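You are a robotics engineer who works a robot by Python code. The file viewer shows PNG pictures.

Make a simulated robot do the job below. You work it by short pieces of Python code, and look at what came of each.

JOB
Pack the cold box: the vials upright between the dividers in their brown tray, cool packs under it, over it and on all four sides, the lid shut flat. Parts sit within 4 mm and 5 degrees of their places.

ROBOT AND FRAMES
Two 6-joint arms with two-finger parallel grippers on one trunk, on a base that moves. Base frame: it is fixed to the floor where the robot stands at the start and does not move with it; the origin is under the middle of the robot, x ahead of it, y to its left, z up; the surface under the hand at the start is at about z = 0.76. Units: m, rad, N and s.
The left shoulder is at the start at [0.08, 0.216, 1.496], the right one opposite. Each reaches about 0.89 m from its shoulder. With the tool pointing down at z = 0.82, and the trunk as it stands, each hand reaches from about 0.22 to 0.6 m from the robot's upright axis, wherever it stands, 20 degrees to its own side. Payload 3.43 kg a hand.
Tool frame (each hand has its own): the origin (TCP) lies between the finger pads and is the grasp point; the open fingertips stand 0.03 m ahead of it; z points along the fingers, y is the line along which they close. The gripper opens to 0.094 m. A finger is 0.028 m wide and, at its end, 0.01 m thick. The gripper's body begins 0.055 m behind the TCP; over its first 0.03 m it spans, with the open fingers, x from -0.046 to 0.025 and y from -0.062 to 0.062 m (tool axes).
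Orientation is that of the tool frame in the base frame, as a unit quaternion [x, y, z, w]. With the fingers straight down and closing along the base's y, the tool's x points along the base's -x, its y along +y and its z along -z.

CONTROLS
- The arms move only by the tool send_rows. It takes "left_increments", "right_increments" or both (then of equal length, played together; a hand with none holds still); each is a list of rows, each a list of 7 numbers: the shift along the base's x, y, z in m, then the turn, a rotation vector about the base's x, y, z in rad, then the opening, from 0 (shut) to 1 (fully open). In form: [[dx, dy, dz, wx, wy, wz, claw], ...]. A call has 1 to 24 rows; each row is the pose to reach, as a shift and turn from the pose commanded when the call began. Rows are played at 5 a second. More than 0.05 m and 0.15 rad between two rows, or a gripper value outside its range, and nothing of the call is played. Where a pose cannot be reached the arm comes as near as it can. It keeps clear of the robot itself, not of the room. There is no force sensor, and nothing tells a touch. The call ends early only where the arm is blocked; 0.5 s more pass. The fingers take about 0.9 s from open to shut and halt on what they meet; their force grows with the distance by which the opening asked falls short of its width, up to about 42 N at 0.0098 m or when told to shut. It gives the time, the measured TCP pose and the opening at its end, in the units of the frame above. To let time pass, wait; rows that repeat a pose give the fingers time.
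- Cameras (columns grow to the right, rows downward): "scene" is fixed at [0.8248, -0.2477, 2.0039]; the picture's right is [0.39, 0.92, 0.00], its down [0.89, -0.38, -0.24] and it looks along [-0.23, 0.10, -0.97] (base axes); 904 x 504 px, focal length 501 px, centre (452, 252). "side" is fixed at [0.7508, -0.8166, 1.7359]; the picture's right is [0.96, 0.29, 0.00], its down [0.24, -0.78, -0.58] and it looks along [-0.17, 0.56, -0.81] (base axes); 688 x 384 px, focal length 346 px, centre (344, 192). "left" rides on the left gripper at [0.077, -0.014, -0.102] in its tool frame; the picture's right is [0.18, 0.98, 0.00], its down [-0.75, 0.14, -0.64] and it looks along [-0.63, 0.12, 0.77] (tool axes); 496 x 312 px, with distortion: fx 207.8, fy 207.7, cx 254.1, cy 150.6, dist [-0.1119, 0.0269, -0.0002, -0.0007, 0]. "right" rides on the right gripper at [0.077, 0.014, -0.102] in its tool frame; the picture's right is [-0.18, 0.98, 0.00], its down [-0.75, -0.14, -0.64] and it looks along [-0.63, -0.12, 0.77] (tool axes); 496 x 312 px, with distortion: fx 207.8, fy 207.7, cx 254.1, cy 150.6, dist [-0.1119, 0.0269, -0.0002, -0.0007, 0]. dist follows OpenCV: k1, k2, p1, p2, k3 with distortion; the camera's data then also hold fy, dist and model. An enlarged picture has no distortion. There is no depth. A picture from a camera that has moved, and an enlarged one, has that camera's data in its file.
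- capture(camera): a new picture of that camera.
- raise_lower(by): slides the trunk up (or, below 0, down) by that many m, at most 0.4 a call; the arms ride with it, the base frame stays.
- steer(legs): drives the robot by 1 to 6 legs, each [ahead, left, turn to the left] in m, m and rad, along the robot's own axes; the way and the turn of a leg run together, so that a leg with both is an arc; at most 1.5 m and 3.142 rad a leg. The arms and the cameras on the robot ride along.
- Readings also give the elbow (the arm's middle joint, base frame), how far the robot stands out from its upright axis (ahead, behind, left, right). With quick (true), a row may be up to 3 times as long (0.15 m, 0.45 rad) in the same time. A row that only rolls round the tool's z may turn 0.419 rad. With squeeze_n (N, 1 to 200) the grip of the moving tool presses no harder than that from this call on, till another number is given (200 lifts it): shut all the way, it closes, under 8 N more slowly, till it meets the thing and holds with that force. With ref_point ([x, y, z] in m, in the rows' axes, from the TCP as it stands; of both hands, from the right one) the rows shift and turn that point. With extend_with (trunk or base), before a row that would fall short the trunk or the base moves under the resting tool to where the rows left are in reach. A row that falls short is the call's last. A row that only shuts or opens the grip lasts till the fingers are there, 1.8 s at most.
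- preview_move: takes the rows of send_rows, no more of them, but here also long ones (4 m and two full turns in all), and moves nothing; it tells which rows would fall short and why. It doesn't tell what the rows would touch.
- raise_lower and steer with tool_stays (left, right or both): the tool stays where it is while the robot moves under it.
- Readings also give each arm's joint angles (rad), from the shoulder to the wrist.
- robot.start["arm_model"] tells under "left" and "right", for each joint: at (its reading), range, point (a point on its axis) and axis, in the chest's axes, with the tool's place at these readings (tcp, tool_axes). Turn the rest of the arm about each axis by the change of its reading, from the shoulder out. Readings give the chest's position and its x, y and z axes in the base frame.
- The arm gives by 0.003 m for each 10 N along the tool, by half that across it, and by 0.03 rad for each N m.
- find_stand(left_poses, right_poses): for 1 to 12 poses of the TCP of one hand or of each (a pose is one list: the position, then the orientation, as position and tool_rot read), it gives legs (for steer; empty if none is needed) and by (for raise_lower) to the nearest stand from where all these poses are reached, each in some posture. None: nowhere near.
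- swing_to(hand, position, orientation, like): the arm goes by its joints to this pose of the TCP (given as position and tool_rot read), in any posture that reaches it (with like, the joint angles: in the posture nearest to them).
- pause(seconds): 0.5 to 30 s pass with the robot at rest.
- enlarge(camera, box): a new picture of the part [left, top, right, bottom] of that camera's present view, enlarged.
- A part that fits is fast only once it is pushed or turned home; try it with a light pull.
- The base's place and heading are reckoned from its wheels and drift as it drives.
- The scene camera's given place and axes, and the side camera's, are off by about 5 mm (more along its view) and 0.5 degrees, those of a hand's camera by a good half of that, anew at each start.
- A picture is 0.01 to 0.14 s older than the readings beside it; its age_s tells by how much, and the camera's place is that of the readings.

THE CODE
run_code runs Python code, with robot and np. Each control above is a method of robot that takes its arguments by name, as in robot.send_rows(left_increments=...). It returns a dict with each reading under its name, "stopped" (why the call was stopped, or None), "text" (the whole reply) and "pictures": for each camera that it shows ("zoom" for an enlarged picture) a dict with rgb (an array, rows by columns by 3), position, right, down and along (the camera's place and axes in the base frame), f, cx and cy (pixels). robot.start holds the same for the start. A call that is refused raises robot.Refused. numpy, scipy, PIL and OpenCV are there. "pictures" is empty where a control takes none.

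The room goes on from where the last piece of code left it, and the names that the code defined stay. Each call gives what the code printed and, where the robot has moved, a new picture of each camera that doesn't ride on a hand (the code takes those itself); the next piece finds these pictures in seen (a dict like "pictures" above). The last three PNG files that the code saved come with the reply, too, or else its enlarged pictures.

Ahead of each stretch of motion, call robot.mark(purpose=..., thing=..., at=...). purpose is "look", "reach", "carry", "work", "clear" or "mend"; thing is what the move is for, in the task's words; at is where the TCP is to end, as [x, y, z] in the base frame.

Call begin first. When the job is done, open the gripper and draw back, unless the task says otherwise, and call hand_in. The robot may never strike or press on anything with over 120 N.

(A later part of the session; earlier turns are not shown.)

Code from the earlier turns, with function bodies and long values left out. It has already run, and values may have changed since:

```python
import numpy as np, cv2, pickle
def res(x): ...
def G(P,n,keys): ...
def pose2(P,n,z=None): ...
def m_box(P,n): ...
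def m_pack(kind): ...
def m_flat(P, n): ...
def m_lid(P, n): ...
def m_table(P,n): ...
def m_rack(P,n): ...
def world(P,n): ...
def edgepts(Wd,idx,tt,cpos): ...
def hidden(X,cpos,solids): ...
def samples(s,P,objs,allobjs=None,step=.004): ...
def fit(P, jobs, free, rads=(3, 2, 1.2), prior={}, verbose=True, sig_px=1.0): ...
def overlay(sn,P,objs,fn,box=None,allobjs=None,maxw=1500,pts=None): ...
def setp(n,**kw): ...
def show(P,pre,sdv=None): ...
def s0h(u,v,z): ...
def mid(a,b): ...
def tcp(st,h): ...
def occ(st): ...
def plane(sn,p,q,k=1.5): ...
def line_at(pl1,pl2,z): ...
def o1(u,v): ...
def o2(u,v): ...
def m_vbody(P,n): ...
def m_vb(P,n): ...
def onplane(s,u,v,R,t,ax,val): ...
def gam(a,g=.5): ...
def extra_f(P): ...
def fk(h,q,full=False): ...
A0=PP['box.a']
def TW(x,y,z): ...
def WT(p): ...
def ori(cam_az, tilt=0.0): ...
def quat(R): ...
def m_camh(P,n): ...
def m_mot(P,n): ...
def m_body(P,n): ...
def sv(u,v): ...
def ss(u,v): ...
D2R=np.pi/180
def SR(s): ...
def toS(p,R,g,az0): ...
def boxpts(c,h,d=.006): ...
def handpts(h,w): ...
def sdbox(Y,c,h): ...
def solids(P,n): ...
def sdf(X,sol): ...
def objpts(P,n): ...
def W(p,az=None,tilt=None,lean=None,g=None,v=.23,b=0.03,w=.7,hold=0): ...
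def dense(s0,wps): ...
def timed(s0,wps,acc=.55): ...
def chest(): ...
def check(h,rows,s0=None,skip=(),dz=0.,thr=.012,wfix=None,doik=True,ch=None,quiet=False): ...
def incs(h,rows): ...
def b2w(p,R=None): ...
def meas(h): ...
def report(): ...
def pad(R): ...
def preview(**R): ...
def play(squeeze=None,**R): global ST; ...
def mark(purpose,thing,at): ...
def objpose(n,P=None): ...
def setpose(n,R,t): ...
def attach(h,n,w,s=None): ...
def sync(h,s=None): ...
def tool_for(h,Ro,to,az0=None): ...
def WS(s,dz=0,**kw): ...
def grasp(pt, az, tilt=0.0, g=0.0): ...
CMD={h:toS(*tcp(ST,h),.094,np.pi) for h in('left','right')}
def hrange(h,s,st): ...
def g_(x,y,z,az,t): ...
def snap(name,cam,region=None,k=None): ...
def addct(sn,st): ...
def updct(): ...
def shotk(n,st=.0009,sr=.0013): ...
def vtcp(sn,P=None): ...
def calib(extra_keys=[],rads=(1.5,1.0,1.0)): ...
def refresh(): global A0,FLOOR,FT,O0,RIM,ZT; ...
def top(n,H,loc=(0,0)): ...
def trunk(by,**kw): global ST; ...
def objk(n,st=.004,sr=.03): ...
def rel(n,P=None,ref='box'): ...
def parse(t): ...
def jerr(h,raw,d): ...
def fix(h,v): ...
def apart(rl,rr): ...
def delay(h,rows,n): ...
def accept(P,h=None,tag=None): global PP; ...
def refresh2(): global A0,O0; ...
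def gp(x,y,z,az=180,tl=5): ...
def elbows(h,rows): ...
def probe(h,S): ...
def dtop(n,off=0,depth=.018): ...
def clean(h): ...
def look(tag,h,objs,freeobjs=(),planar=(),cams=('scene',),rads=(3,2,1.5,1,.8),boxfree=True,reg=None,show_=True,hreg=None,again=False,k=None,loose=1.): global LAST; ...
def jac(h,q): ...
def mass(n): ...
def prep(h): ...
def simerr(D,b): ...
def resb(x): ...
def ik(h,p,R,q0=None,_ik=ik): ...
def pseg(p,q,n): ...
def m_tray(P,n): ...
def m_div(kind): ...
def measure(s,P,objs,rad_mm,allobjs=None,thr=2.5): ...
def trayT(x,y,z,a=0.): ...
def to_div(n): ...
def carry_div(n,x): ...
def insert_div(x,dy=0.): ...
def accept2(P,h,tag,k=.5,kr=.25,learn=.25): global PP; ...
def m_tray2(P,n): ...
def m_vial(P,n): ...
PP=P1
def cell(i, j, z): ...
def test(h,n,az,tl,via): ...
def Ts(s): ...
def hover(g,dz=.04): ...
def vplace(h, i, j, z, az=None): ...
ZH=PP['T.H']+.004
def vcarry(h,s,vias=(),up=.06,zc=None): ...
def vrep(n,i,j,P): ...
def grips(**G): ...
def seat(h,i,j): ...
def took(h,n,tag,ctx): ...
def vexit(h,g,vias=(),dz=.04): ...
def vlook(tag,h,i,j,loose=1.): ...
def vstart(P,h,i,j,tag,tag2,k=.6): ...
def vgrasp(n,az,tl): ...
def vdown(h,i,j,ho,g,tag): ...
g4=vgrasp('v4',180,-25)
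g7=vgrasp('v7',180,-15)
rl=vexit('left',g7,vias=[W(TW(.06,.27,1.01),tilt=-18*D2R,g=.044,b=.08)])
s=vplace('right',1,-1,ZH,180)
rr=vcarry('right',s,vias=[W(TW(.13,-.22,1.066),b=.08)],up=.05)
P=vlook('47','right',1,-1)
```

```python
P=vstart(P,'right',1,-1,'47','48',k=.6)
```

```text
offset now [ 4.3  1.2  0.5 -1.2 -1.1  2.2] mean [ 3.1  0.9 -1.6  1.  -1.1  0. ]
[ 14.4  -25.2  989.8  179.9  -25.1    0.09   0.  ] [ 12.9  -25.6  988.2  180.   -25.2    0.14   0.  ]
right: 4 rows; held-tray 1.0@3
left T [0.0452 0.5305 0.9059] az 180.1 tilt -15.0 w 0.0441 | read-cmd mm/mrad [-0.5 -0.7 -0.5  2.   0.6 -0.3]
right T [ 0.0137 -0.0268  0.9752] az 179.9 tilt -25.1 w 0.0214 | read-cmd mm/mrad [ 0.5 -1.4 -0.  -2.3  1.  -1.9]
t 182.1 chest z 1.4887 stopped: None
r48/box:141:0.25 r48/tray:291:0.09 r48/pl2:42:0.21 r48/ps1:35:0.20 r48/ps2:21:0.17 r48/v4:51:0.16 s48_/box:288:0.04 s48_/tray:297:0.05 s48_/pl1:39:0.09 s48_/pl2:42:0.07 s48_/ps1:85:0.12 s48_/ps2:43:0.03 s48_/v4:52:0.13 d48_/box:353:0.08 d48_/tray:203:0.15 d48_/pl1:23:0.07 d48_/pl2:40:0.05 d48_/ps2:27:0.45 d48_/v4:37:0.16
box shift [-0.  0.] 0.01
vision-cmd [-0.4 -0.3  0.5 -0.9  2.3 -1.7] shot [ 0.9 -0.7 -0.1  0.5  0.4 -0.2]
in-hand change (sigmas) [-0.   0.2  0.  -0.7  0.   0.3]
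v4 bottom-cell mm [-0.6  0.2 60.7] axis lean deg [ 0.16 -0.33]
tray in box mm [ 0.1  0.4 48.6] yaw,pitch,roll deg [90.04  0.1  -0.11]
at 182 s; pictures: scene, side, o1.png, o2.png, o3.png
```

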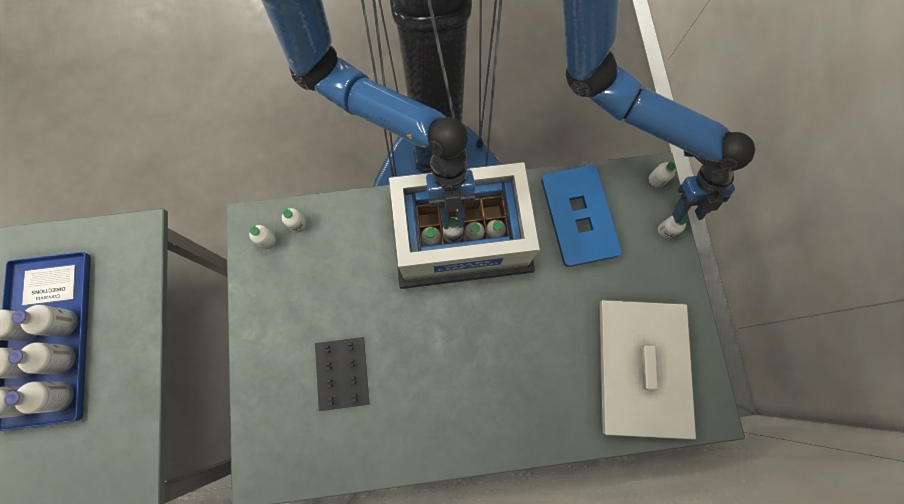

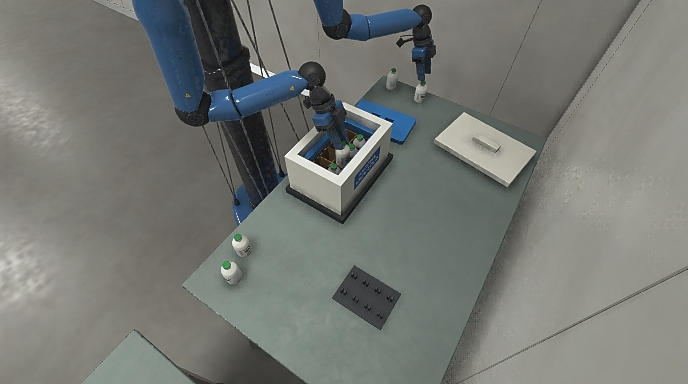

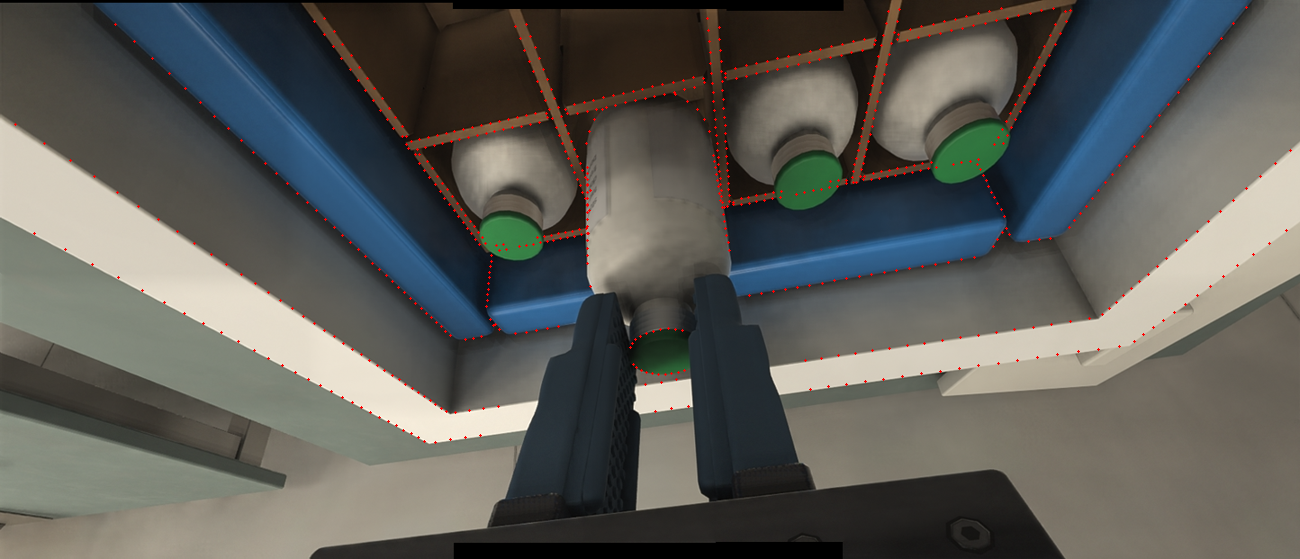

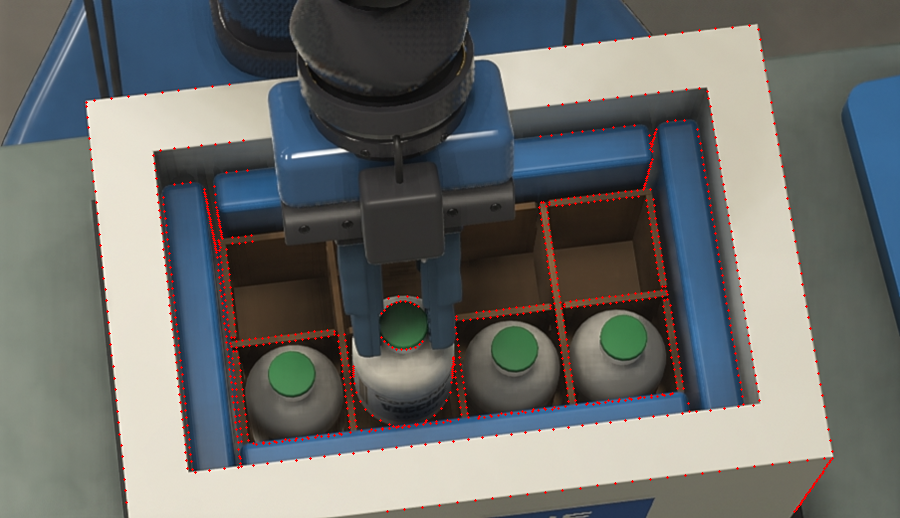

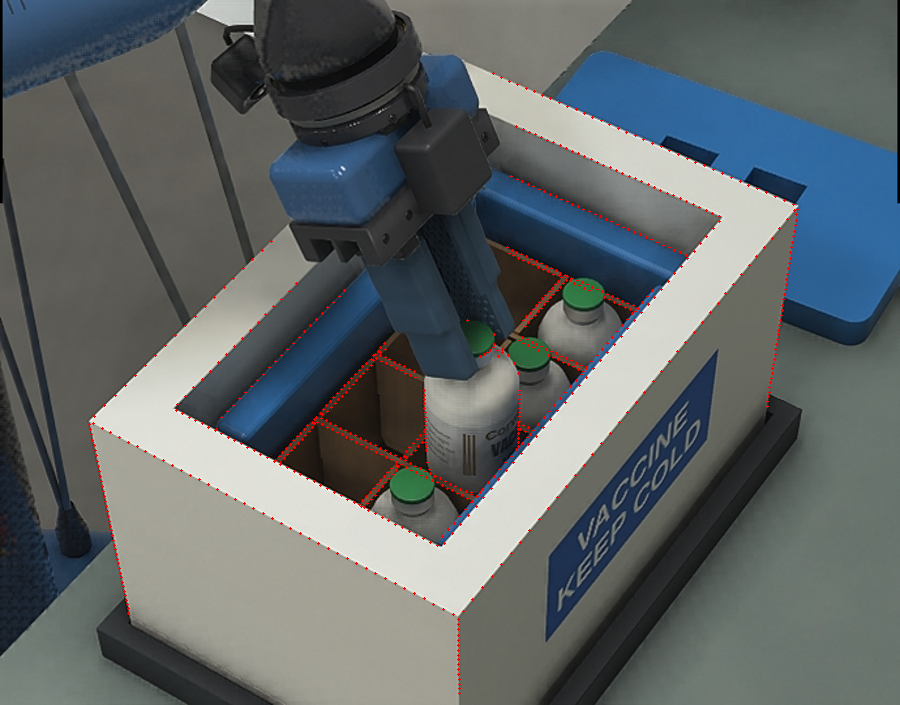

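```python
accept2(P,'right','48',k=.7,kr=.5,learn=.3)
P=look('49','left',['v7','lid','f2','v6','table'],planar=['v7','f2','v6'],cams=('scene','side'),reg={'scene':(530,150,700,280),'side':(345,60,445,150)},rads=(5,4,3,2,1.5,1,.8))
for n in('v7','v6','f2'): print(n,np.round(WT(objpose(n,P)[1])*1000,1),np.round(WT(objpose(n)[1])*1000,1))
rel('f2',P); rel('f2')
```

```text
offset now [ 3.5  0.8  0.1 -1.   1.2 -0.6] mean [ 3.4  1.  -1.1  0.4 -1.1  0.6]
l49/v7:81:0.13 l49/lid:54:0.06 l49/f2:42:0.04 l49/table:23:0.59 s49_/v7:60:0.09 s49_/f2:212:0.15 s49_/v6:83:0.11 s49_/table:24:0.06 d49_/v7:72:0.22 d49_/lid:46:0.02 d49_/f2:120:0.22 d49_/v6:82:0.14 d49_/table:24:0.48
vision-cmd [-0.2 -0.1 -1.4  1.8  1.7 -0.4] shot [ 1.1  0.3  1.2 -0.2  0.6  0.5]
v7 [ 53.3 531.1 759.2] [ 53.3 531.3 759.2]
v6 [-88.6 539.  759.2] [-88.6 539.  759.2]
f2 [-13.5 314.1 759.2] [-16.6 314.  759.2]
f2 in box mm [-13.5 314.1   0. ] yaw,pitch,roll deg [4.56 0.   0.  ]
f2 in box mm [-16.6 314.    0. ] yaw,pitch,roll deg [4.55 0.   0.  ]
at 182 s; pictures: o1.png, o2.png, o3.png
```

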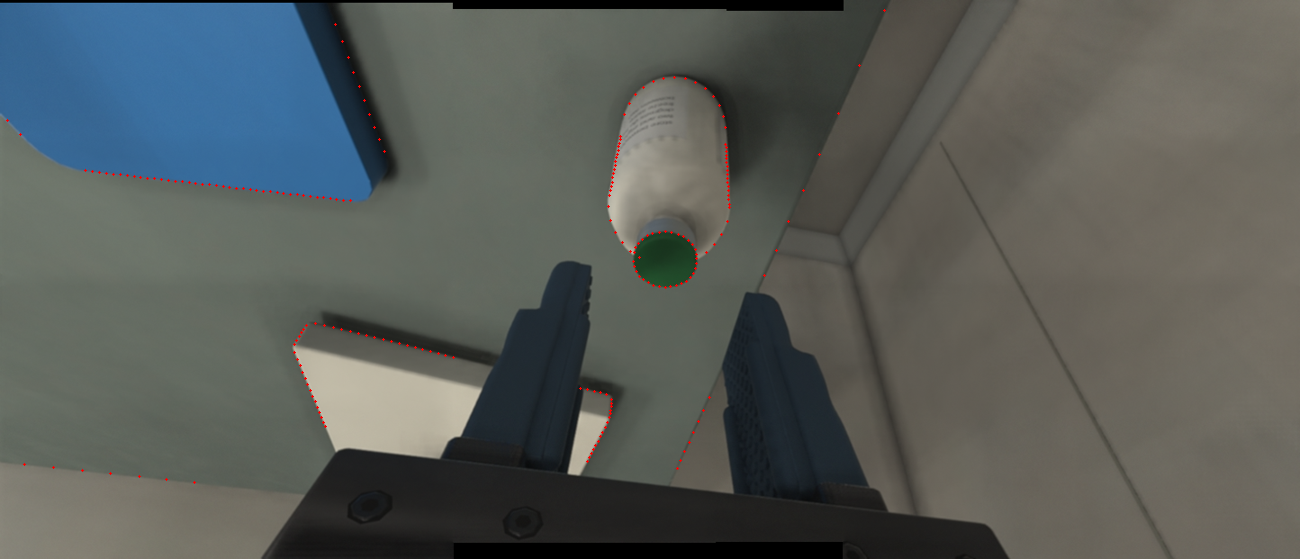

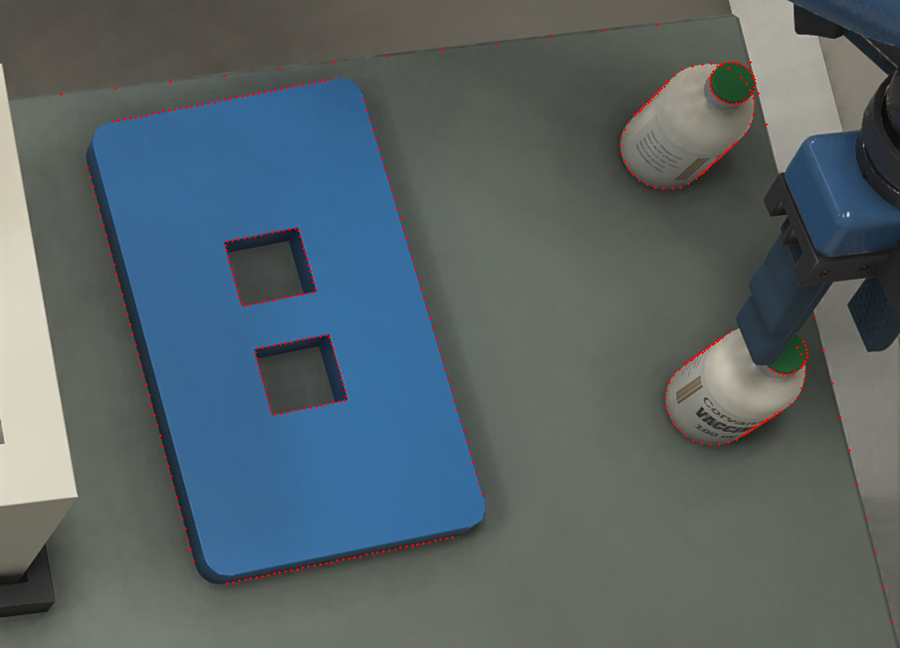

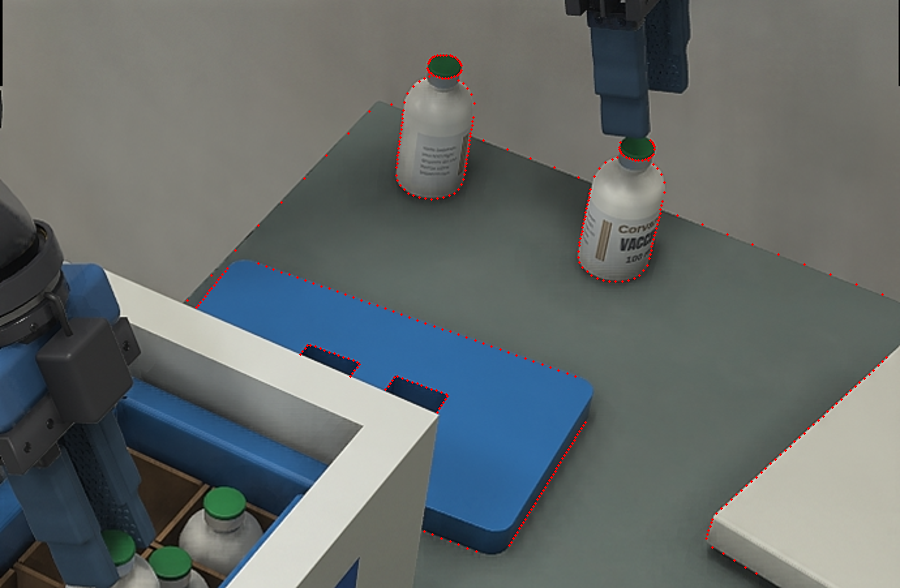

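```python
accept2(P,'left','49',k=.6,kr=.5,learn=.1)
def vat(i,j,z,az,tl):
    s=grasp(cell(i,j,z)+[0,0,PP['V.H']-.013],A0+az*D2R,tl*D2R,0.); return s
def up(s,dz,**kw):
    s=s.copy(); s[2]+=dz; return s
def tv(x,y,z,az,tl): return np.r_[TW(x,y,z),A0+az*D2R,tl*D2R,0,0]
def ptest(h,states):
    rows=np.array(states); pv=preview(**{h:rows}); print(h,pv[:600]); 
    d=timed(states[0],[WS(s,b=.02) for s in states[1:]]); e=elbows(h,d); k=np.argmin(np.hypot(e[:,0]-.03,e[:,1])); print('  min elbow',e[k].round(3)); check(h,d,s0=states[0],thr=-1)
for tl in(-15,-20):
    g=vgrasp('v7',180,tl); t=vat(-1,2,.003,180,tl)
    ptest('left',[g,up(g,.1),tv(.05,.3,1.06,180,tl),up(t,.15),t])
    g=vgrasp('v6',180,tl); t=vat(-1,1,.003,180,tl)
    ptest('left',[up(g,.1),g,up(g,.05),tv(0.03,.45,1.0,180,tl),tv(.05,.28,1.06,180,tl),up(t,.15),t])
```

```text
offset now [-0.  -1.4 -3.7  1.9  1.1 -4.8] mean [ 0.2 -1.3 -2.4 -0.1 -0.5 -4.3]
left every row is in reach
  min elbow [ 0.017  0.203 -0.358  0.191 -0.279  2.384]
left: 18 rows; body-otherhand 7.9@15, tip-otherhand 24.8@13, fing-otherhand 18.9@15
   ik err 0.0@13 ext 0.298..0.583 q6 min -1.865@8 q7 -0.98..0.65 q5 -0.16..0.22 q1 -0.63..0.95 q2 -0.43
left left hand would fall short: row 6, 7 (row 6: the arm would meet the other arm; short by 0.039 m and 0.0 rad; no clear posture reaches the last pose from here; it does with the base -0.071 m ahead and -0.071 to the left; it does with the tool turned by [-0.244, 0.07, -0.07] rad about the base axes; with extend_with the robot looks for a place from which the rows are in reach)
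  min elbow [ 0.043  0.205 -0.362  0.296 -0.206  2.316]
left: 22 rows; body-otherhand 1.3@21, tip-otherhand 3.3@18, fing-otherhand 1.6@16, cam-otherhand 7.5@20
   ik err 0.0@1 ext 0.308..0.543 q6 min -1.909@16 q7 -1.30..0.82 q5 -0.20..0.25 q1 -0.81..1.29 q2 -0.34
left every row is in reach
  min elbow [ 0.027  0.195 -0.36   0.367 -0.258  2.343]
left: 18 rows; body-otherhand 10.5@16, tip-otherhand 24.8@13, fing-otherhand 19.3@15
   ik err 0.0@3 ext 0.291..0.579 q6 min -1.757@8 q7 -1.04..0.73 q5 -0.23..0.30 q1 -0.70..0.99 q2 -0.47
left left hand would fall short: row 6, 7 (row 6: the arm would meet the other arm; short by 0.039 m and 0.0 rad; no clear posture reaches the last pose from here; it does with the base -0.071 m ahead and -0.071 to the left; it does with the tool turned by [-0.244, 0.07, -0.087] rad about the base axes; with extend_with the robot looks for a place from which the rows are in reach)
  min elbow [ 0.039  0.195 -0.361  0.48  -0.228  2.276]
left: 22 rows; body-otherhand 1.2@20, tip-otherhand 3.7@17, fing-otherhand 2.3@18, cam-otherhand 14.7@20
   ik err 0.0@21 ext 0.301..0.543 q6 min -1.814@16 q7 -1.37..0.90 q5 -0.27..0.34 q1 -0.87..1.34 q2 -0.40
at 182 s; pictures: scene, side
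```

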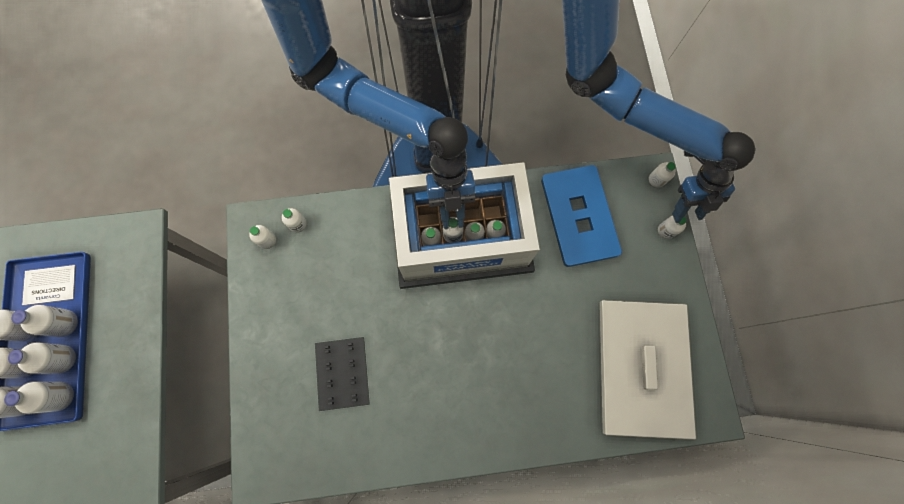

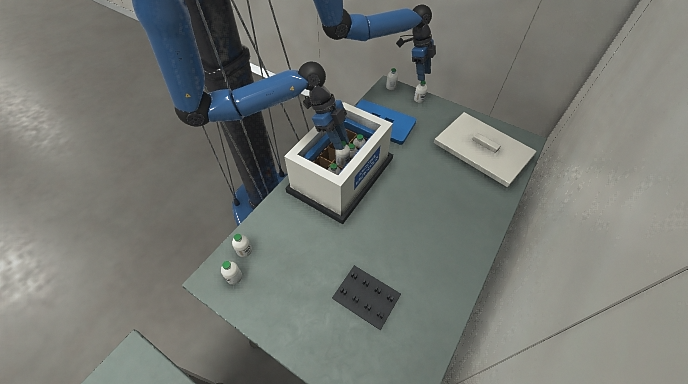

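```python
g7=vgrasp('v7',180,-15)
P=vdown('right',1,-1,'left',g7,'50')
```

```text
right: 6 rows; held-tray -0.6@5, held-pl2 7.5@4, held-v3 5.6@4, held-v5 5.4@0, held-f1 2.4@5, tip-tray 7.2@5
   ik err 0.0@5 ext 0.432..0.473 q6 min -1.480@0 q7 0.85..0.91 q5 -0.35..-0.33 q1 -0.87..-0.87 q2 -0.23
left: 6 rows; 
   ik err 0.0@4 ext 0.564..0.591 q6 min -1.430@0 q7 -0.98..-0.96 q5 0.21..0.22 q1 0.95..0.95 q2 0.16
left T [0.0445 0.5303 0.8677] az 180.1 tilt -15.1 w 0.0441 | read-cmd mm/mrad [-1.2 -0.5  1.3  1.9 -1.4 -0.5]
right T [ 0.0147 -0.0262  0.9195] az 180.0 tilt -25.5 w 0.0214 | read-cmd mm/mrad [ 1.5 -1.2  2.  -0.6 -6.3 -7.4]
t 183.8 chest z 1.489 stopped: None
r50/box:59:0.65 r50/tray:299:0.06 r50/pl2:32:0.21 r50/ps1:32:0.02 r50/ps2:14:0.14 r50/v4:28:0.06 s50_/box:288:0.03 s50_/tray:287:0.05 s50_/pl1:39:0.09 s50_/pl2:42:0.06 s50_/ps1:85:0.13 s50_/ps2:43:0.05 s50_/v4:42:0.13 d50_/box:356:0.08 d50_/tray:180:0.16 d50_/pl1:13:0.04 d50_/pl2:40:0.05 d50_/ps2:30:0.48 d50_/v4:13:0.16
box shift [-0.  0.] 0.01
vision-cmd [ 0.4  0.3  1.5 -0.7 -5.5 -5.5] shot [ 0.1  0.2 -0.1 -0.9  0.2 -0.5]
in-hand change (sigmas) [-0.   0.1  0.1 -0.1 -0.   0.1]
v4 bottom-cell mm [1.3 0.3 3.9] axis lean deg [-0.35  0.03]
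tray in box mm [ 0.1  0.4 48.6] yaw,pitch,roll deg [90.03  0.1  -0.11]
at 184 s; pictures: scene, side, o1.png, o2.png, o3.png
```

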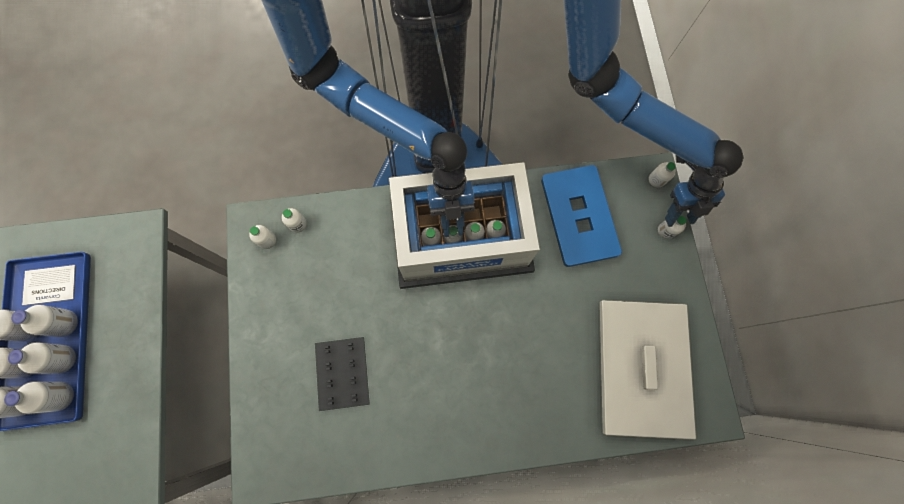

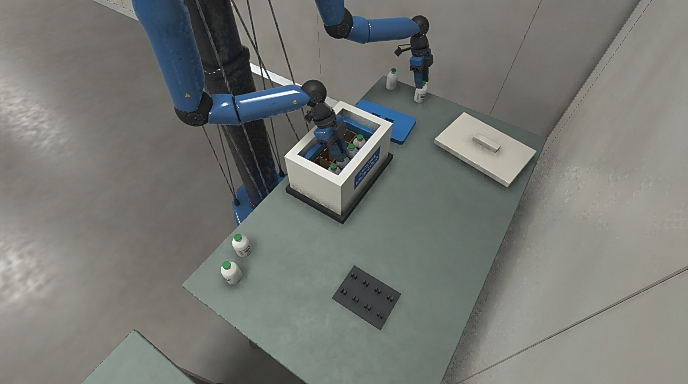

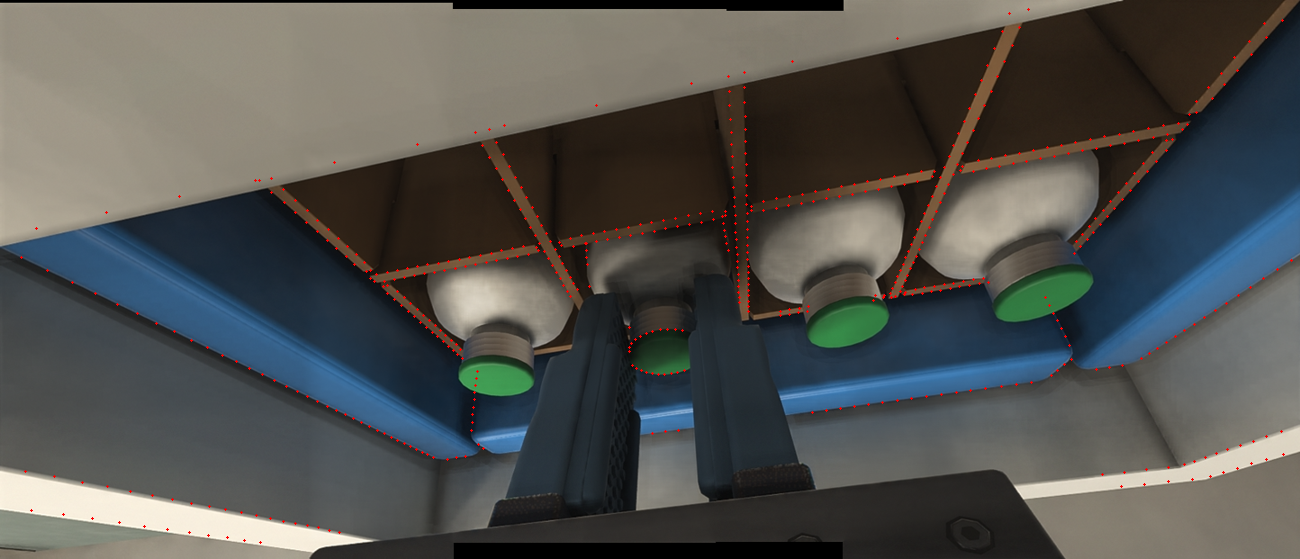

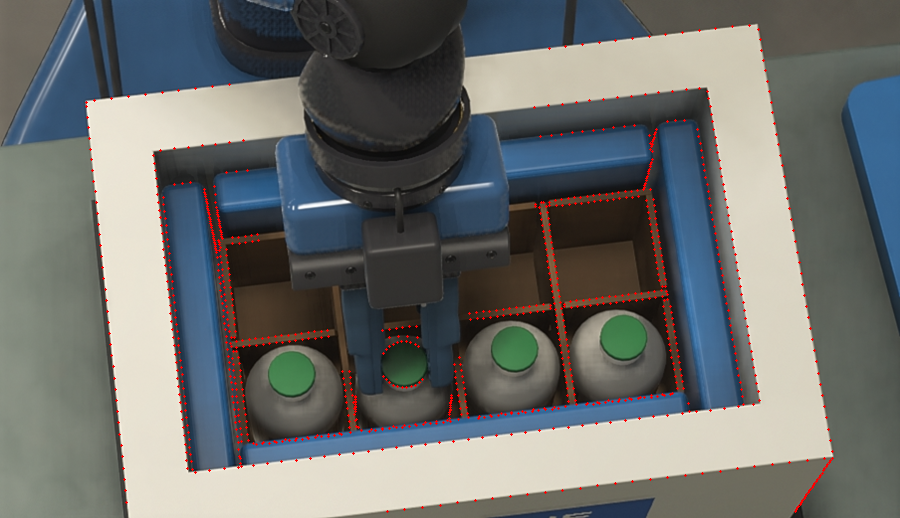

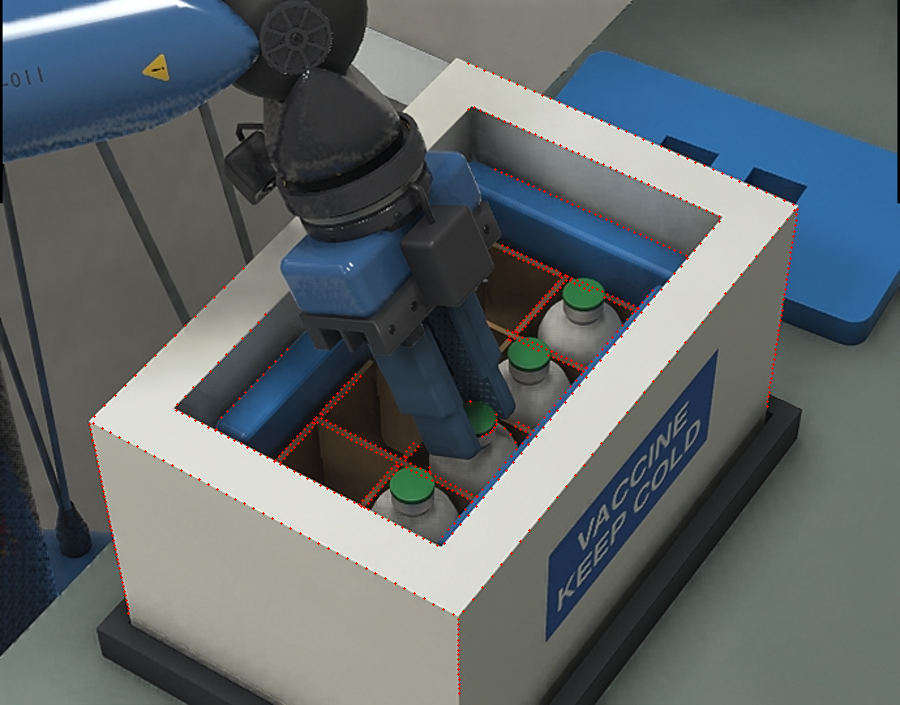

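```python
accept2(P,'right','50',k=.3,kr=.3,learn=.15)
mark('clear','vial',CMD['right'][:3])
grips(right=.029,left=0.)
seat('right',1,-1)
took('left','v7','51',['lid','f2'])
print(robot.start['arm_model']['right'] if False else [np.round(j['range'],2) for j in robot.start['arm_model']['right']['joints']] if 'joints' in robot.start['arm_model']['right'] else robot.start['arm_model']['right'].keys())
cp,Rc=chest()
for n in('v1','v2'):
  for az in(180,210,240,270):
    for tl in(-8,-12,-15):
        o=[]
        for dz in(0,.04,.1):
            s=up(vgrasp(n,az,tl),dz); q,e=ik('right',(s[:3]-cp)@Rc,Rc.T@SR(s),None); el=fk('right',q,True)[2][3]
            o.append('el(%.3f,%.3f) q6 %.2f q7 %.2f e%.0f'%(el[0],el[1],q[5],q[6],e*1000))
        print(n,az,tl,' | '.join(o))
```

```text
offset now [ 3.8  1.2  1.2 -1.  -5.5 -5.5] mean [ 3.4  0.9 -0.7  0.  -0.5  0.2]
left T [0.0444 0.5303 0.8679] az 180.0 tilt -14.9 w 0.0209 | read-cmd mm/mrad [-1.4 -0.4  1.5 -0.1  2.6 -0.2]
right T [ 0.0142 -0.0273  0.9177] az 180.0 tilt -25.2 w 0.0292 | read-cmd mm/mrad [ 0.7 -2.2  0.1  0.6  0.9 -0.7]
t 186.0 chest z 1.4889 stopped: None
l51/v7:55:0.19 l51/lid:36:0.11 l51/f2:47:0.05
vision-cmd [-1.9  0.4 -0.6  0.8  0.6 -0.5] shot [ 0.2 -0.4  0.5 -0.1  0.1 -0.1]
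offset now [-1.9 -1.  -3.8  1.7  0.9 -5.1] mean [ 0.1 -1.3 -2.5  0.1 -0.3 -4.4]
in hand [ 18.1  -0.2 105.5]
dict_keys(['at', 'range', 'point', 'axis', 'slides', 'tcp', 'tool_axes'])
v1 180 -8 el(0.079,-0.214) q6 -1.44 q7 -1.01 e0 | el(0.077,-0.211) q6 -1.57 q7 -0.99 e0 | el(0.078,-0.213) q6 -1.75 q7 -0.97 e0
v1 180 -12 el(0.075,-0.208) q6 -1.40 q7 -1.06 e0 | el(0.073,-0.204) q6 -1.53 q7 -1.04 e0 | el(0.074,-0.206) q6 -1.71 q7 -1.01 e0
v1 180 -15 el(0.073,-0.203) q6 -1.38 q7 -1.11 e0 | el(0.070,-0.198) q6 -1.50 q7 -1.08 e0 | el(0.071,-0.200) q6 -1.68 q7 -1.04 e0
v1 210 -8 el(0.088,-0.228) q6 -1.51 q7 -1.55 e0 | el(0.085,-0.224) q6 -1.64 q7 -1.53 e0 | el(0.087,-0.227) q6 -1.82 q7 -1.50 e0
v1 210 -12 el(0.087,-0.229) q6 -1.51 q7 -1.60 e0 | el(0.085,-0.225) q6 -1.63 q7 -1.57 e0 | el(0.086,-0.227) q6 -1.82 q7 -1.53 e0
v1 210 -15 el(0.087,-0.230) q6 -1.51 q7 -1.64 e0 | el(0.085,-0.225) q6 -1.63 q7 -1.61 e0 | el(0.086,-0.227) q6 -1.82 q7 -1.56 e0
v1 240 -8 el(0.097,-0.242) q6 -1.58 q7 -2.05 e0 | el(0.094,-0.238) q6 -1.70 q7 -2.04 e0 | el(0.096,-0.241) q6 -1.89 q7 -2.01 e0
v1 240 -12 el(0.100,-0.250) q6 -1.60 q7 -2.09 e0 | el(0.097,-0.246) q6 -1.73 q7 -2.07 e0 | el(0.099,-0.247) q6 -1.91 q7 -2.03 e0
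v1 240 -15 el(0.102,-0.257) q6 -1.62 q7 -2.12 e0 | el(0.100,-0.252) q6 -1.75 q7 -2.09 e0 | el(0.100,-0.253) q6 -1.93 q7 -2.05 e0
v1 270 -8 el(0.105,-0.252) q6 -1.62 q7 -2.54 e0 | el(0.102,-0.248) q6 -1.75 q7 -2.53 e0 | el(0.104,-0.250) q6 -1.94 q7 -2.52 e0
v1 270 -12 el(0.112,-0.265) q6 -1.67 q7 -2.57 e0 | el(0.109,-0.260) q6 -1.79 q7 -2.55 e0 | el(0.110,-0.262) q6 -1.98 q7 -2.53 e0
v1 270 -15 el(0.117,-0.275) q6 -1.70 q7 -2.58 e0 | el(0.114,-0.270) q6 -1.83 q7 -2.56 e0 | el(0.114,-0.270) q6 -2.01 q7 -2.53 e1
v2 180 -8 el(0.029,-0.148) q6 -1.40 q7 -0.95 e0 | el(0.026,-0.143) q6 -1.52 q7 -0.93 e0 | el(0.026,-0.144) q6 -1.71 q7 -0.91 e0
v2 180 -12 el(0.029,-0.138) q6 -1.36 q7 -1.02 e0 | el(0.025,-0.133) q6 -1.47 q7 -1.00 e0 | el(0.025,-0.133) q6 -1.66 q7 -0.97 e0
v2 180 -15 el(0.030,-0.131) q6 -1.33 q7 -1.08 e0 | el(0.026,-0.125) q6 -1.44 q7 -1.05 e0 | el(0.026,-0.124) q6 -1.63 q7 -1.01 e0
v2 210 -8 el(0.039,-0.159) q6 -1.48 q7 -1.49 e0 | el(0.037,-0.154) q6 -1.60 q7 -1.48 e0 | el(0.037,-0.156) q6 -1.79 q7 -1.45 e0
v2 210 -12 el(0.043,-0.156) q6 -1.48 q7 -1.57 e0 | el(0.040,-0.151) q6 -1.60 q7 -1.54 e0 | el(0.041,-0.152) q6 -1.79 q7 -1.50 e0
v2 210 -15 el(0.046,-0.155) q6 -1.49 q7 -1.62 e0 | el(0.044,-0.150) q6 -1.60 q7 -1.59 e0 | el(0.044,-0.150) q6 -1.79 q7 -1.54 e0
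v2 240 -8 el(0.048,-0.172) q6 -1.56 q7 -2.00 e0 | el(0.046,-0.168) q6 -1.68 q7 -1.98 e0 | el(0.047,-0.170) q6 -1.87 q7 -1.96 e0
v2 240 -12 el(0.055,-0.177) q6 -1.59 q7 -2.05 e0 | el(0.052,-0.173) q6 -1.72 q7 -2.03 e0 | el(0.053,-0.174) q6 -1.90 q7 -1.99 e0
v2 240 -15 el(0.059,-0.181) q6 -1.62 q7 -2.09 e0 | el(0.057,-0.177) q6 -1.74 q7 -2.06 e0 | el(0.057,-0.178) q6 -1.93 q7 -2.02 e0
v2 270 -8 el(0.055,-0.184) q6 -1.62 q7 -2.48 e0 | el(0.052,-0.180) q6 -1.74 q7 -2.47 e0 | el(0.053,-0.182) q6 -1.93 q7 -2.45 e0
v2 270 -12 el(0.064,-0.194) q6 -1.67 q7 -2.51 e0 | el(0.061,-0.190) q6 -1.80 q7 -2.50 e0 | el(0.062,-0.191) q6 -1.98 q7 -2.47 e0
v2 270 -15 el(0.070,-0.202) q6 -1.71 q7 -2.53 e0 | el(0.067,-0.197) q6 -1.84 q7 -2.51 e0 | el(0.067,-0.197) q6 -2.01 q7 -2.48 e3
at 186 s; pictures: scene, side, o1.png
```

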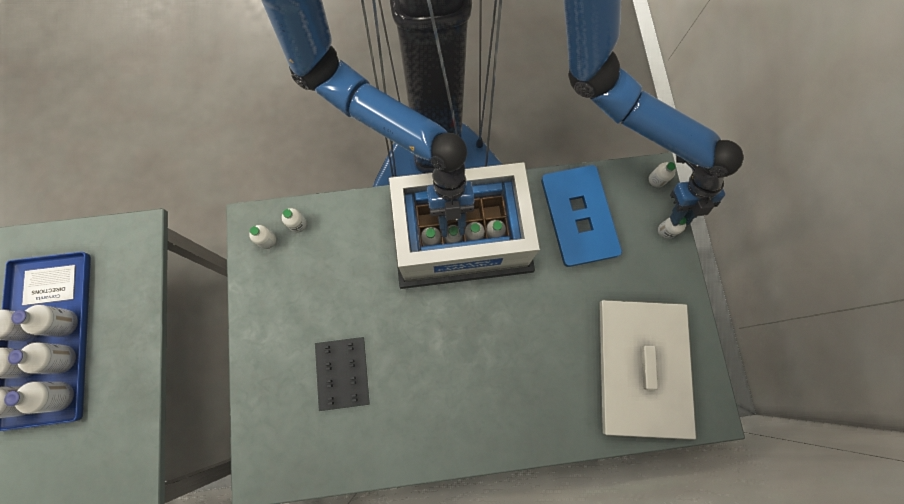

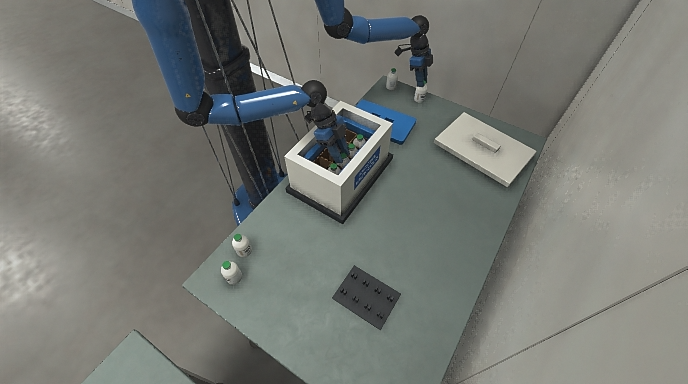

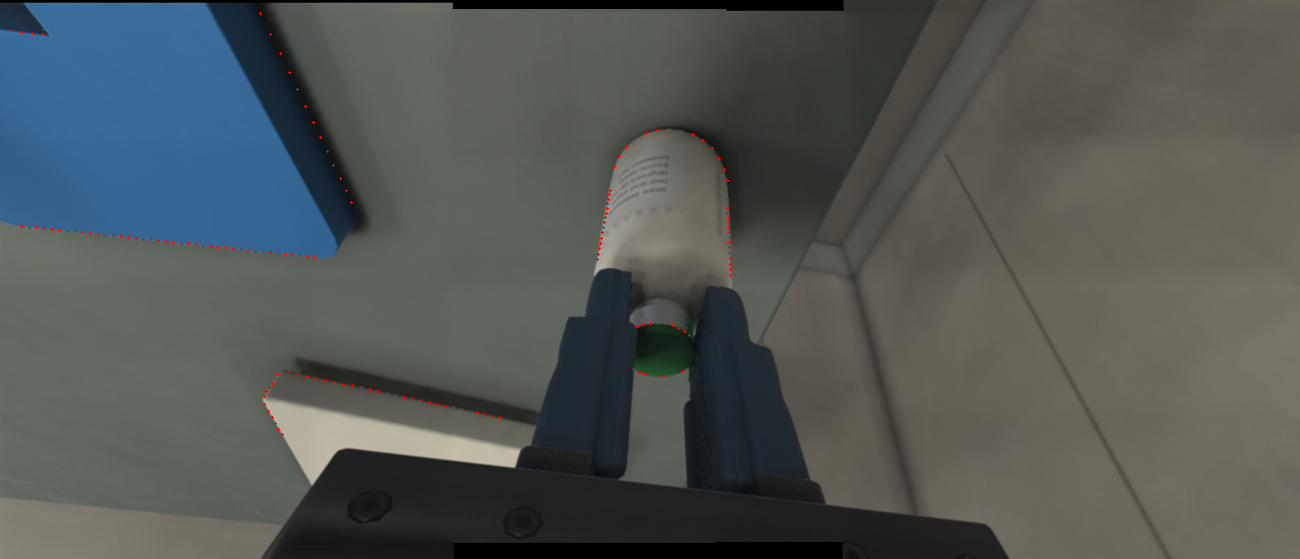

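```python
g1=vgrasp('v1',180,-15)
rr=vexit('right',g1,vias=[W(TW(.07,-.25,1.01),tilt=-18*D2R,g=.044,b=.08),W(TW(.02,-.44,.985),b=.05)])
s=vplace('left',-1,2,ZH,180); print(Ts(s))
rl=vcarry('left',s,vias=[W(TW(.06,.38,1.02),b=.06),W(TW(.03,.21,1.068),b=.06)],up=.06)
print(len(rl),len(rr)); check('left',rl); check('right',rr); apart(rl,rr); print(elbows('left',rl)[:,:2].round(2).T); print(elbows('right',rr)[:,:2].round(2).T); print(preview(left=rl,right=rr))
```

```text
[-35.6  77.9 988.5 180.  -15.   -0.    0. ]
17 17
left: 17 rows; held-table 5.0@0, body-otherhand 4.3@14, fing-otherhand 29.7@13, held-otherhand 33.5@13, tip-otherhand 35.3@14, held-pl1 7.2@14, held-ps2 6.6@14, held-tray 4.1@16, held-v8 8.7@16
   ik err 0.0@13 ext 0.298..0.583 q6 min -1.877@12 q7 -0.98..0.62 q5 -0.16..0.22 q1 -0.64..0.95 q2 -0.43
right: 17 rows; tip-tray 9.5@0, tip-v4 3.4@0
   ik err 0.0@0 ext 0.375..0.487 q6 min -1.642@13 q7 -1.08..0.90 q5 -0.34..0.23 q1 -0.87..1.07 q2 -0.31
hands apart min 0.444 @2
[[ 0.14  0.13  0.12  0.11  0.1   0.08  0.07  0.05  0.03  0.01 -0.   -0.01  0.   -0.   -0.01 -0.01 -0.01]
 [ 0.29  0.29  0.27  0.25  0.23  0.22  0.21  0.2   0.2   0.21  0.23  0.25  0.27  0.28  0.28  0.28  0.28]]
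[[ 0.05  0.05  0.05  0.03  0.01  0.01  0.01  0.01  0.02  0.03  0.04  0.05  0.06  0.07  0.07  0.07  0.07]
 [-0.25 -0.25 -0.25 -0.26 -0.25 -0.24 -0.22 -0.21 -0.2  -0.19 -0.19 -0.19 -0.2  -0.2  -0.2  -0.2  -0.2 ]]
every row is in reach
at 186 s; pictures: scene, side
```

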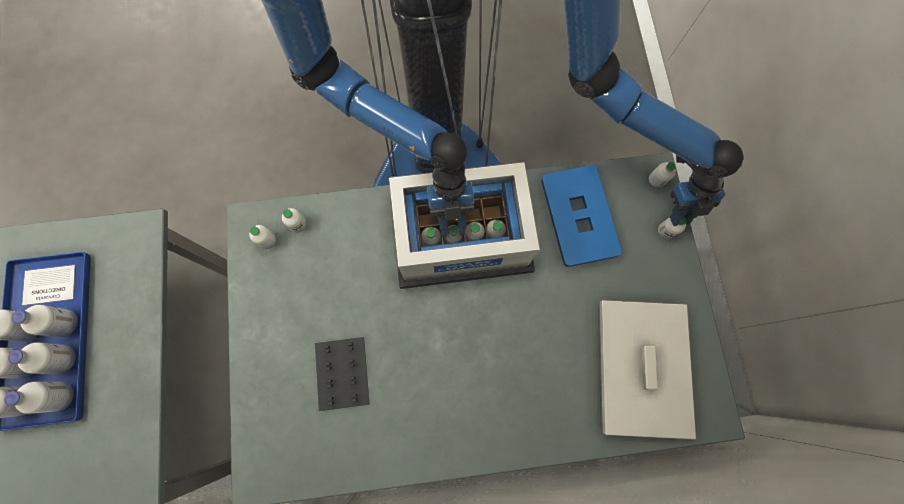

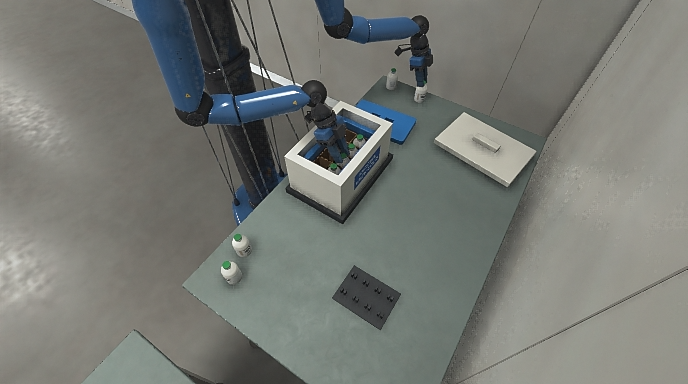

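```python
mark('carry','vial',vplace('left',-1,2,.003,180)[:3])
play(left=rl,right=rr)
P=vlook('52','left',-1,2)
```

```text
left T [-0.0362  0.0771  0.9869] az 180.0 tilt -14.9 w 0.0209 | read-cmd mm/mrad [-0.8 -0.6 -1.6 -0.1  2.  -0.2]
right T [-0.0542 -0.4982  0.9043] az 180.4 tilt -14.8 w 0.0436 | read-cmd mm/mrad [ 1.  -2.2 -2.1  7.7  2.7 -1.2]
t 190.0 chest z 1.4889 stopped: None
l52/box:182:0.24 l52/tray:265:0.13 l52/pl1:40:0.06 l52/pl2:37:0.35 l52/ps1:31:0.08 l52/ps2:19:0.35 l52/v7:45:0.35 s52_/box:286:0.05 s52_/tray:417:0.06 s52_/pl1:43:0.11 s52_/pl2:42:0.06 s52_/ps1:85:0.12 s52_/ps2:32:0.04 s52_/v7:49:0.12 d52_/box:373:0.08 d52_/tray:310:0.17 d52_/pl1:41:0.08 d52_/pl2:40:0.05 d52_/ps2:23:0.54 d52_/v7:51:0.11
box shift [ 0.1 -0. ] -0.01
vision-cmd [-1.7  0.5 -1.2  1.5  0.7 -0.8] shot [-0.4 -1.  -0.2 -0.4 -0.3 -0.7]
in-hand change (sigmas) [-0.3 -0.3  0.4  0.3  0.2 -0.1]
v7 bottom-cell mm [-1.3  0.  72.4] axis lean deg [0.23 0.01]
tray in box mm [-0.1  0.3 48.6] yaw,pitch,roll deg [90.04  0.1  -0.11]
at 190 s; pictures: scene, side, o1.png, o2.png, o3.png
```

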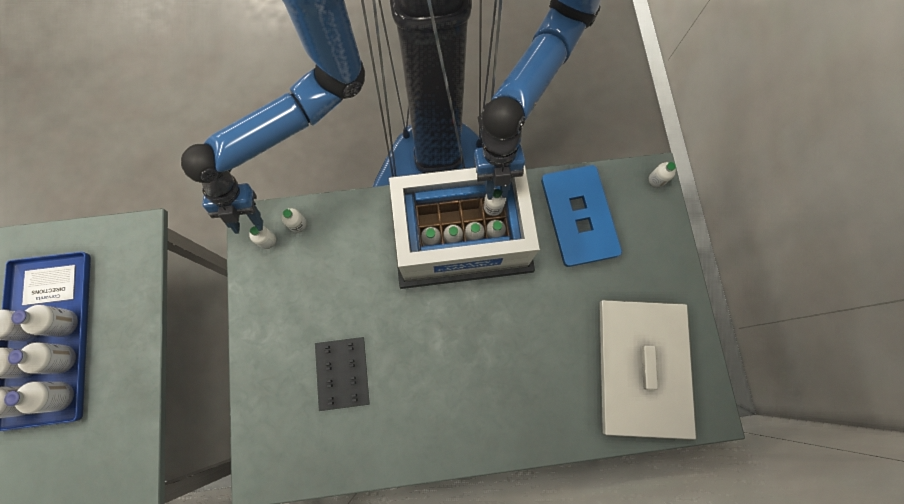

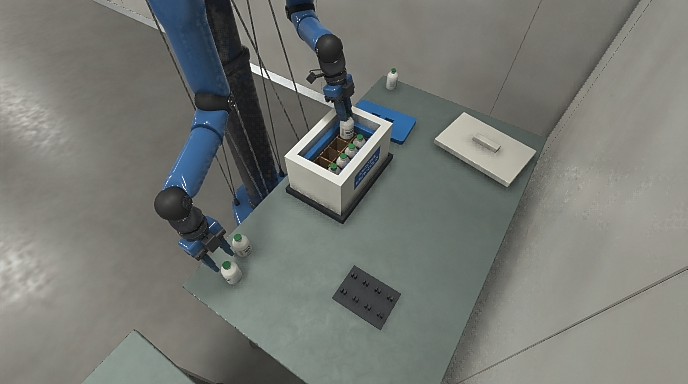

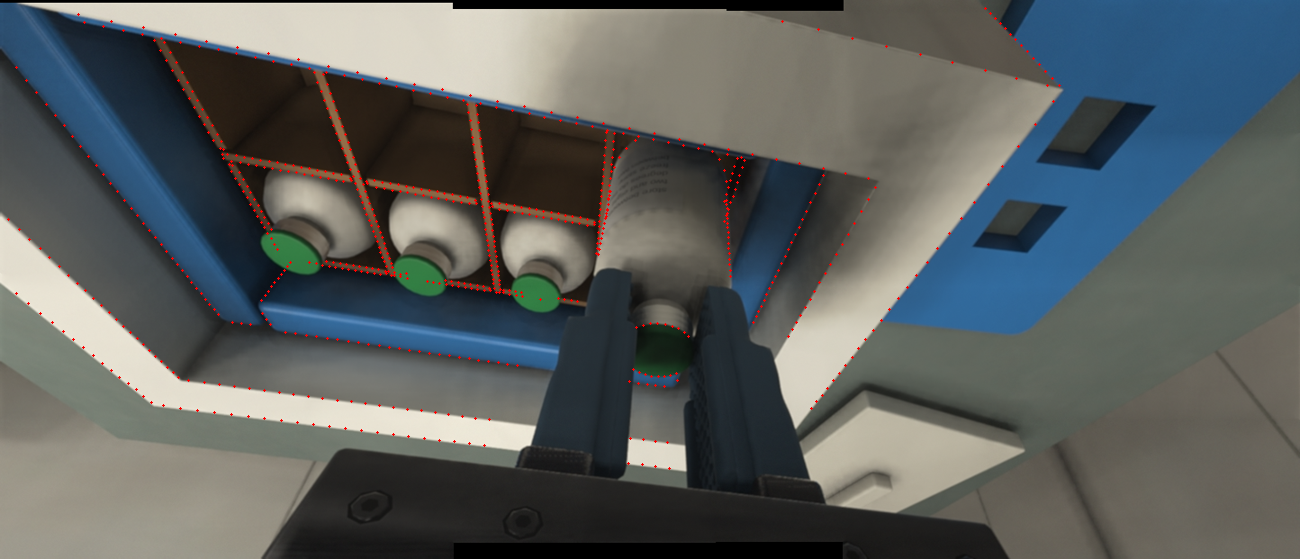

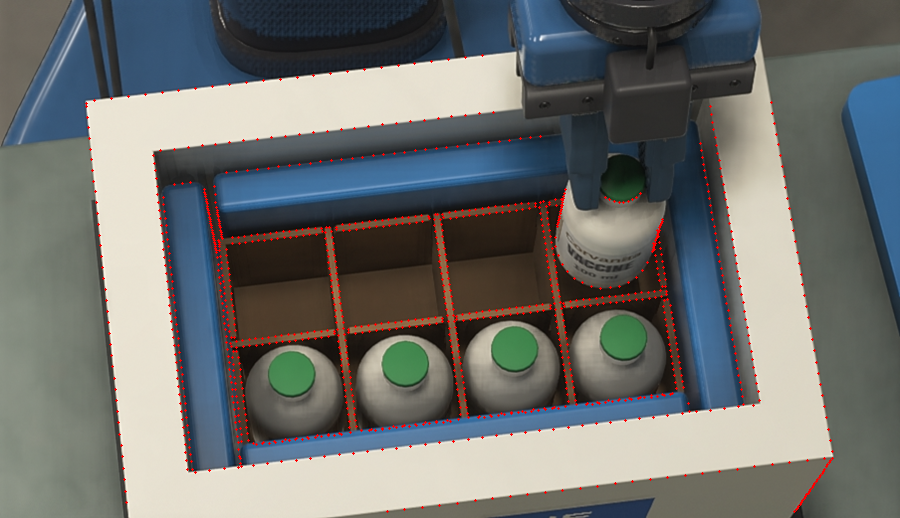

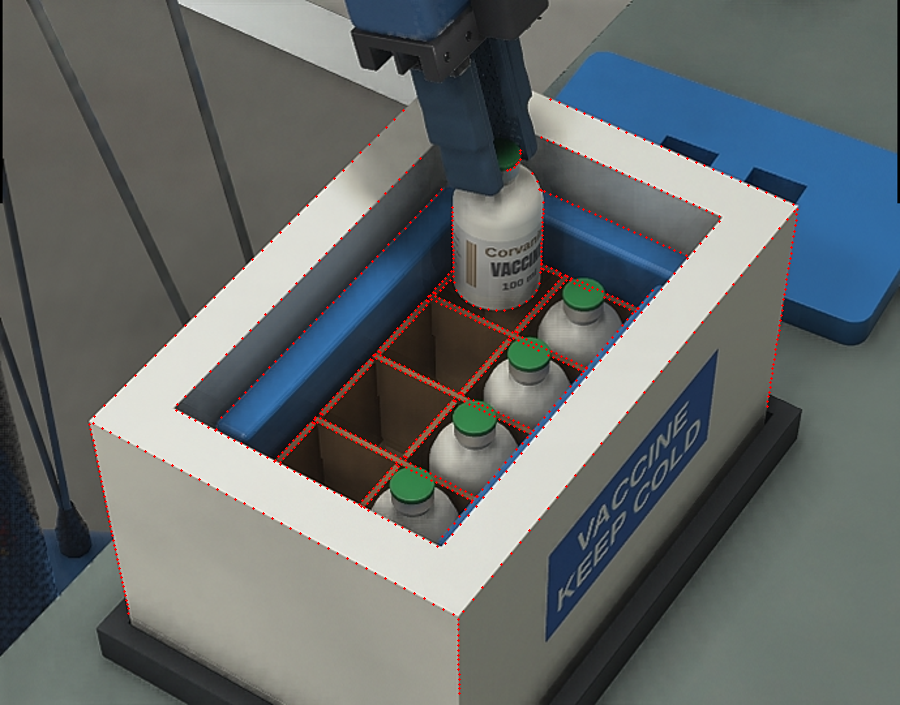

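```python
P=vstart(P,'left',-1,2,'52','53',k=.55)
```

```text
offset now [-1.5 -0.9 -3.8  1.6  0.3 -5.2] mean [-0.2 -1.3 -2.7  0.3 -0.1 -4.5]
[-36.7   77.9  987.8  180.1  -14.9   -0.03   0.  ] [-36.7   77.9  988.1  180.   -15.2   -0.06   0.  ]
left: 4 rows; held-tray 1.0@3
left T [-0.0366  0.0777  0.9759] az 180.1 tilt -14.9 w 0.0209 | read-cmd mm/mrad [ 0.  -0.2  0.8  2.   5.3  1.1]
right T [-0.0538 -0.4983  0.9043] az 180.5 tilt -14.8 w 0.0436 | read-cmd mm/mrad [ 1.3 -2.4 -2.1  7.7  2.7 -1.2]
t 191.1 chest z 1.4889 stopped: None
l53/box:163:0.18 l53/tray:256:0.17 l53/pl1:40:0.17 l53/pl2:38:0.39 l53/ps1:27:0.05 l53/ps2:16:0.35 l53/v7:41:0.37 s53_/box:284:0.04 s53_/tray:416:0.07 s53_/pl1:43:0.10 s53_/pl2:42:0.06 s53_/ps1:85:0.12 s53_/ps2:32:0.04 s53_/v7:49:0.14 d53_/box:373:0.09 d53_/tray:310:0.18 d53_/pl1:40:0.08 d53_/pl2:40:0.05 d53_/ps2:24:0.52 d53_/v7:44:0.18
box shift [-0.  0.] 0.01
vision-cmd [-0.7  0.1  0.2  1.8  4.2 -0.4] shot [-1.4 -0.9 -0.4 -0.9 -1.3 -0.9]
in-hand change (sigmas) [-0.   0.  -0.   0.2  0.  -0.1]
v7 bottom-cell mm [-1.2  0.1 60.5] axis lean deg [0.27 0.03]
tray in box mm [-0.   0.3 48.6] yaw,pitch,roll deg [90.02  0.1  -0.11]
at 191 s; pictures: scene, side, o1.png, o2.png, o3.png
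```

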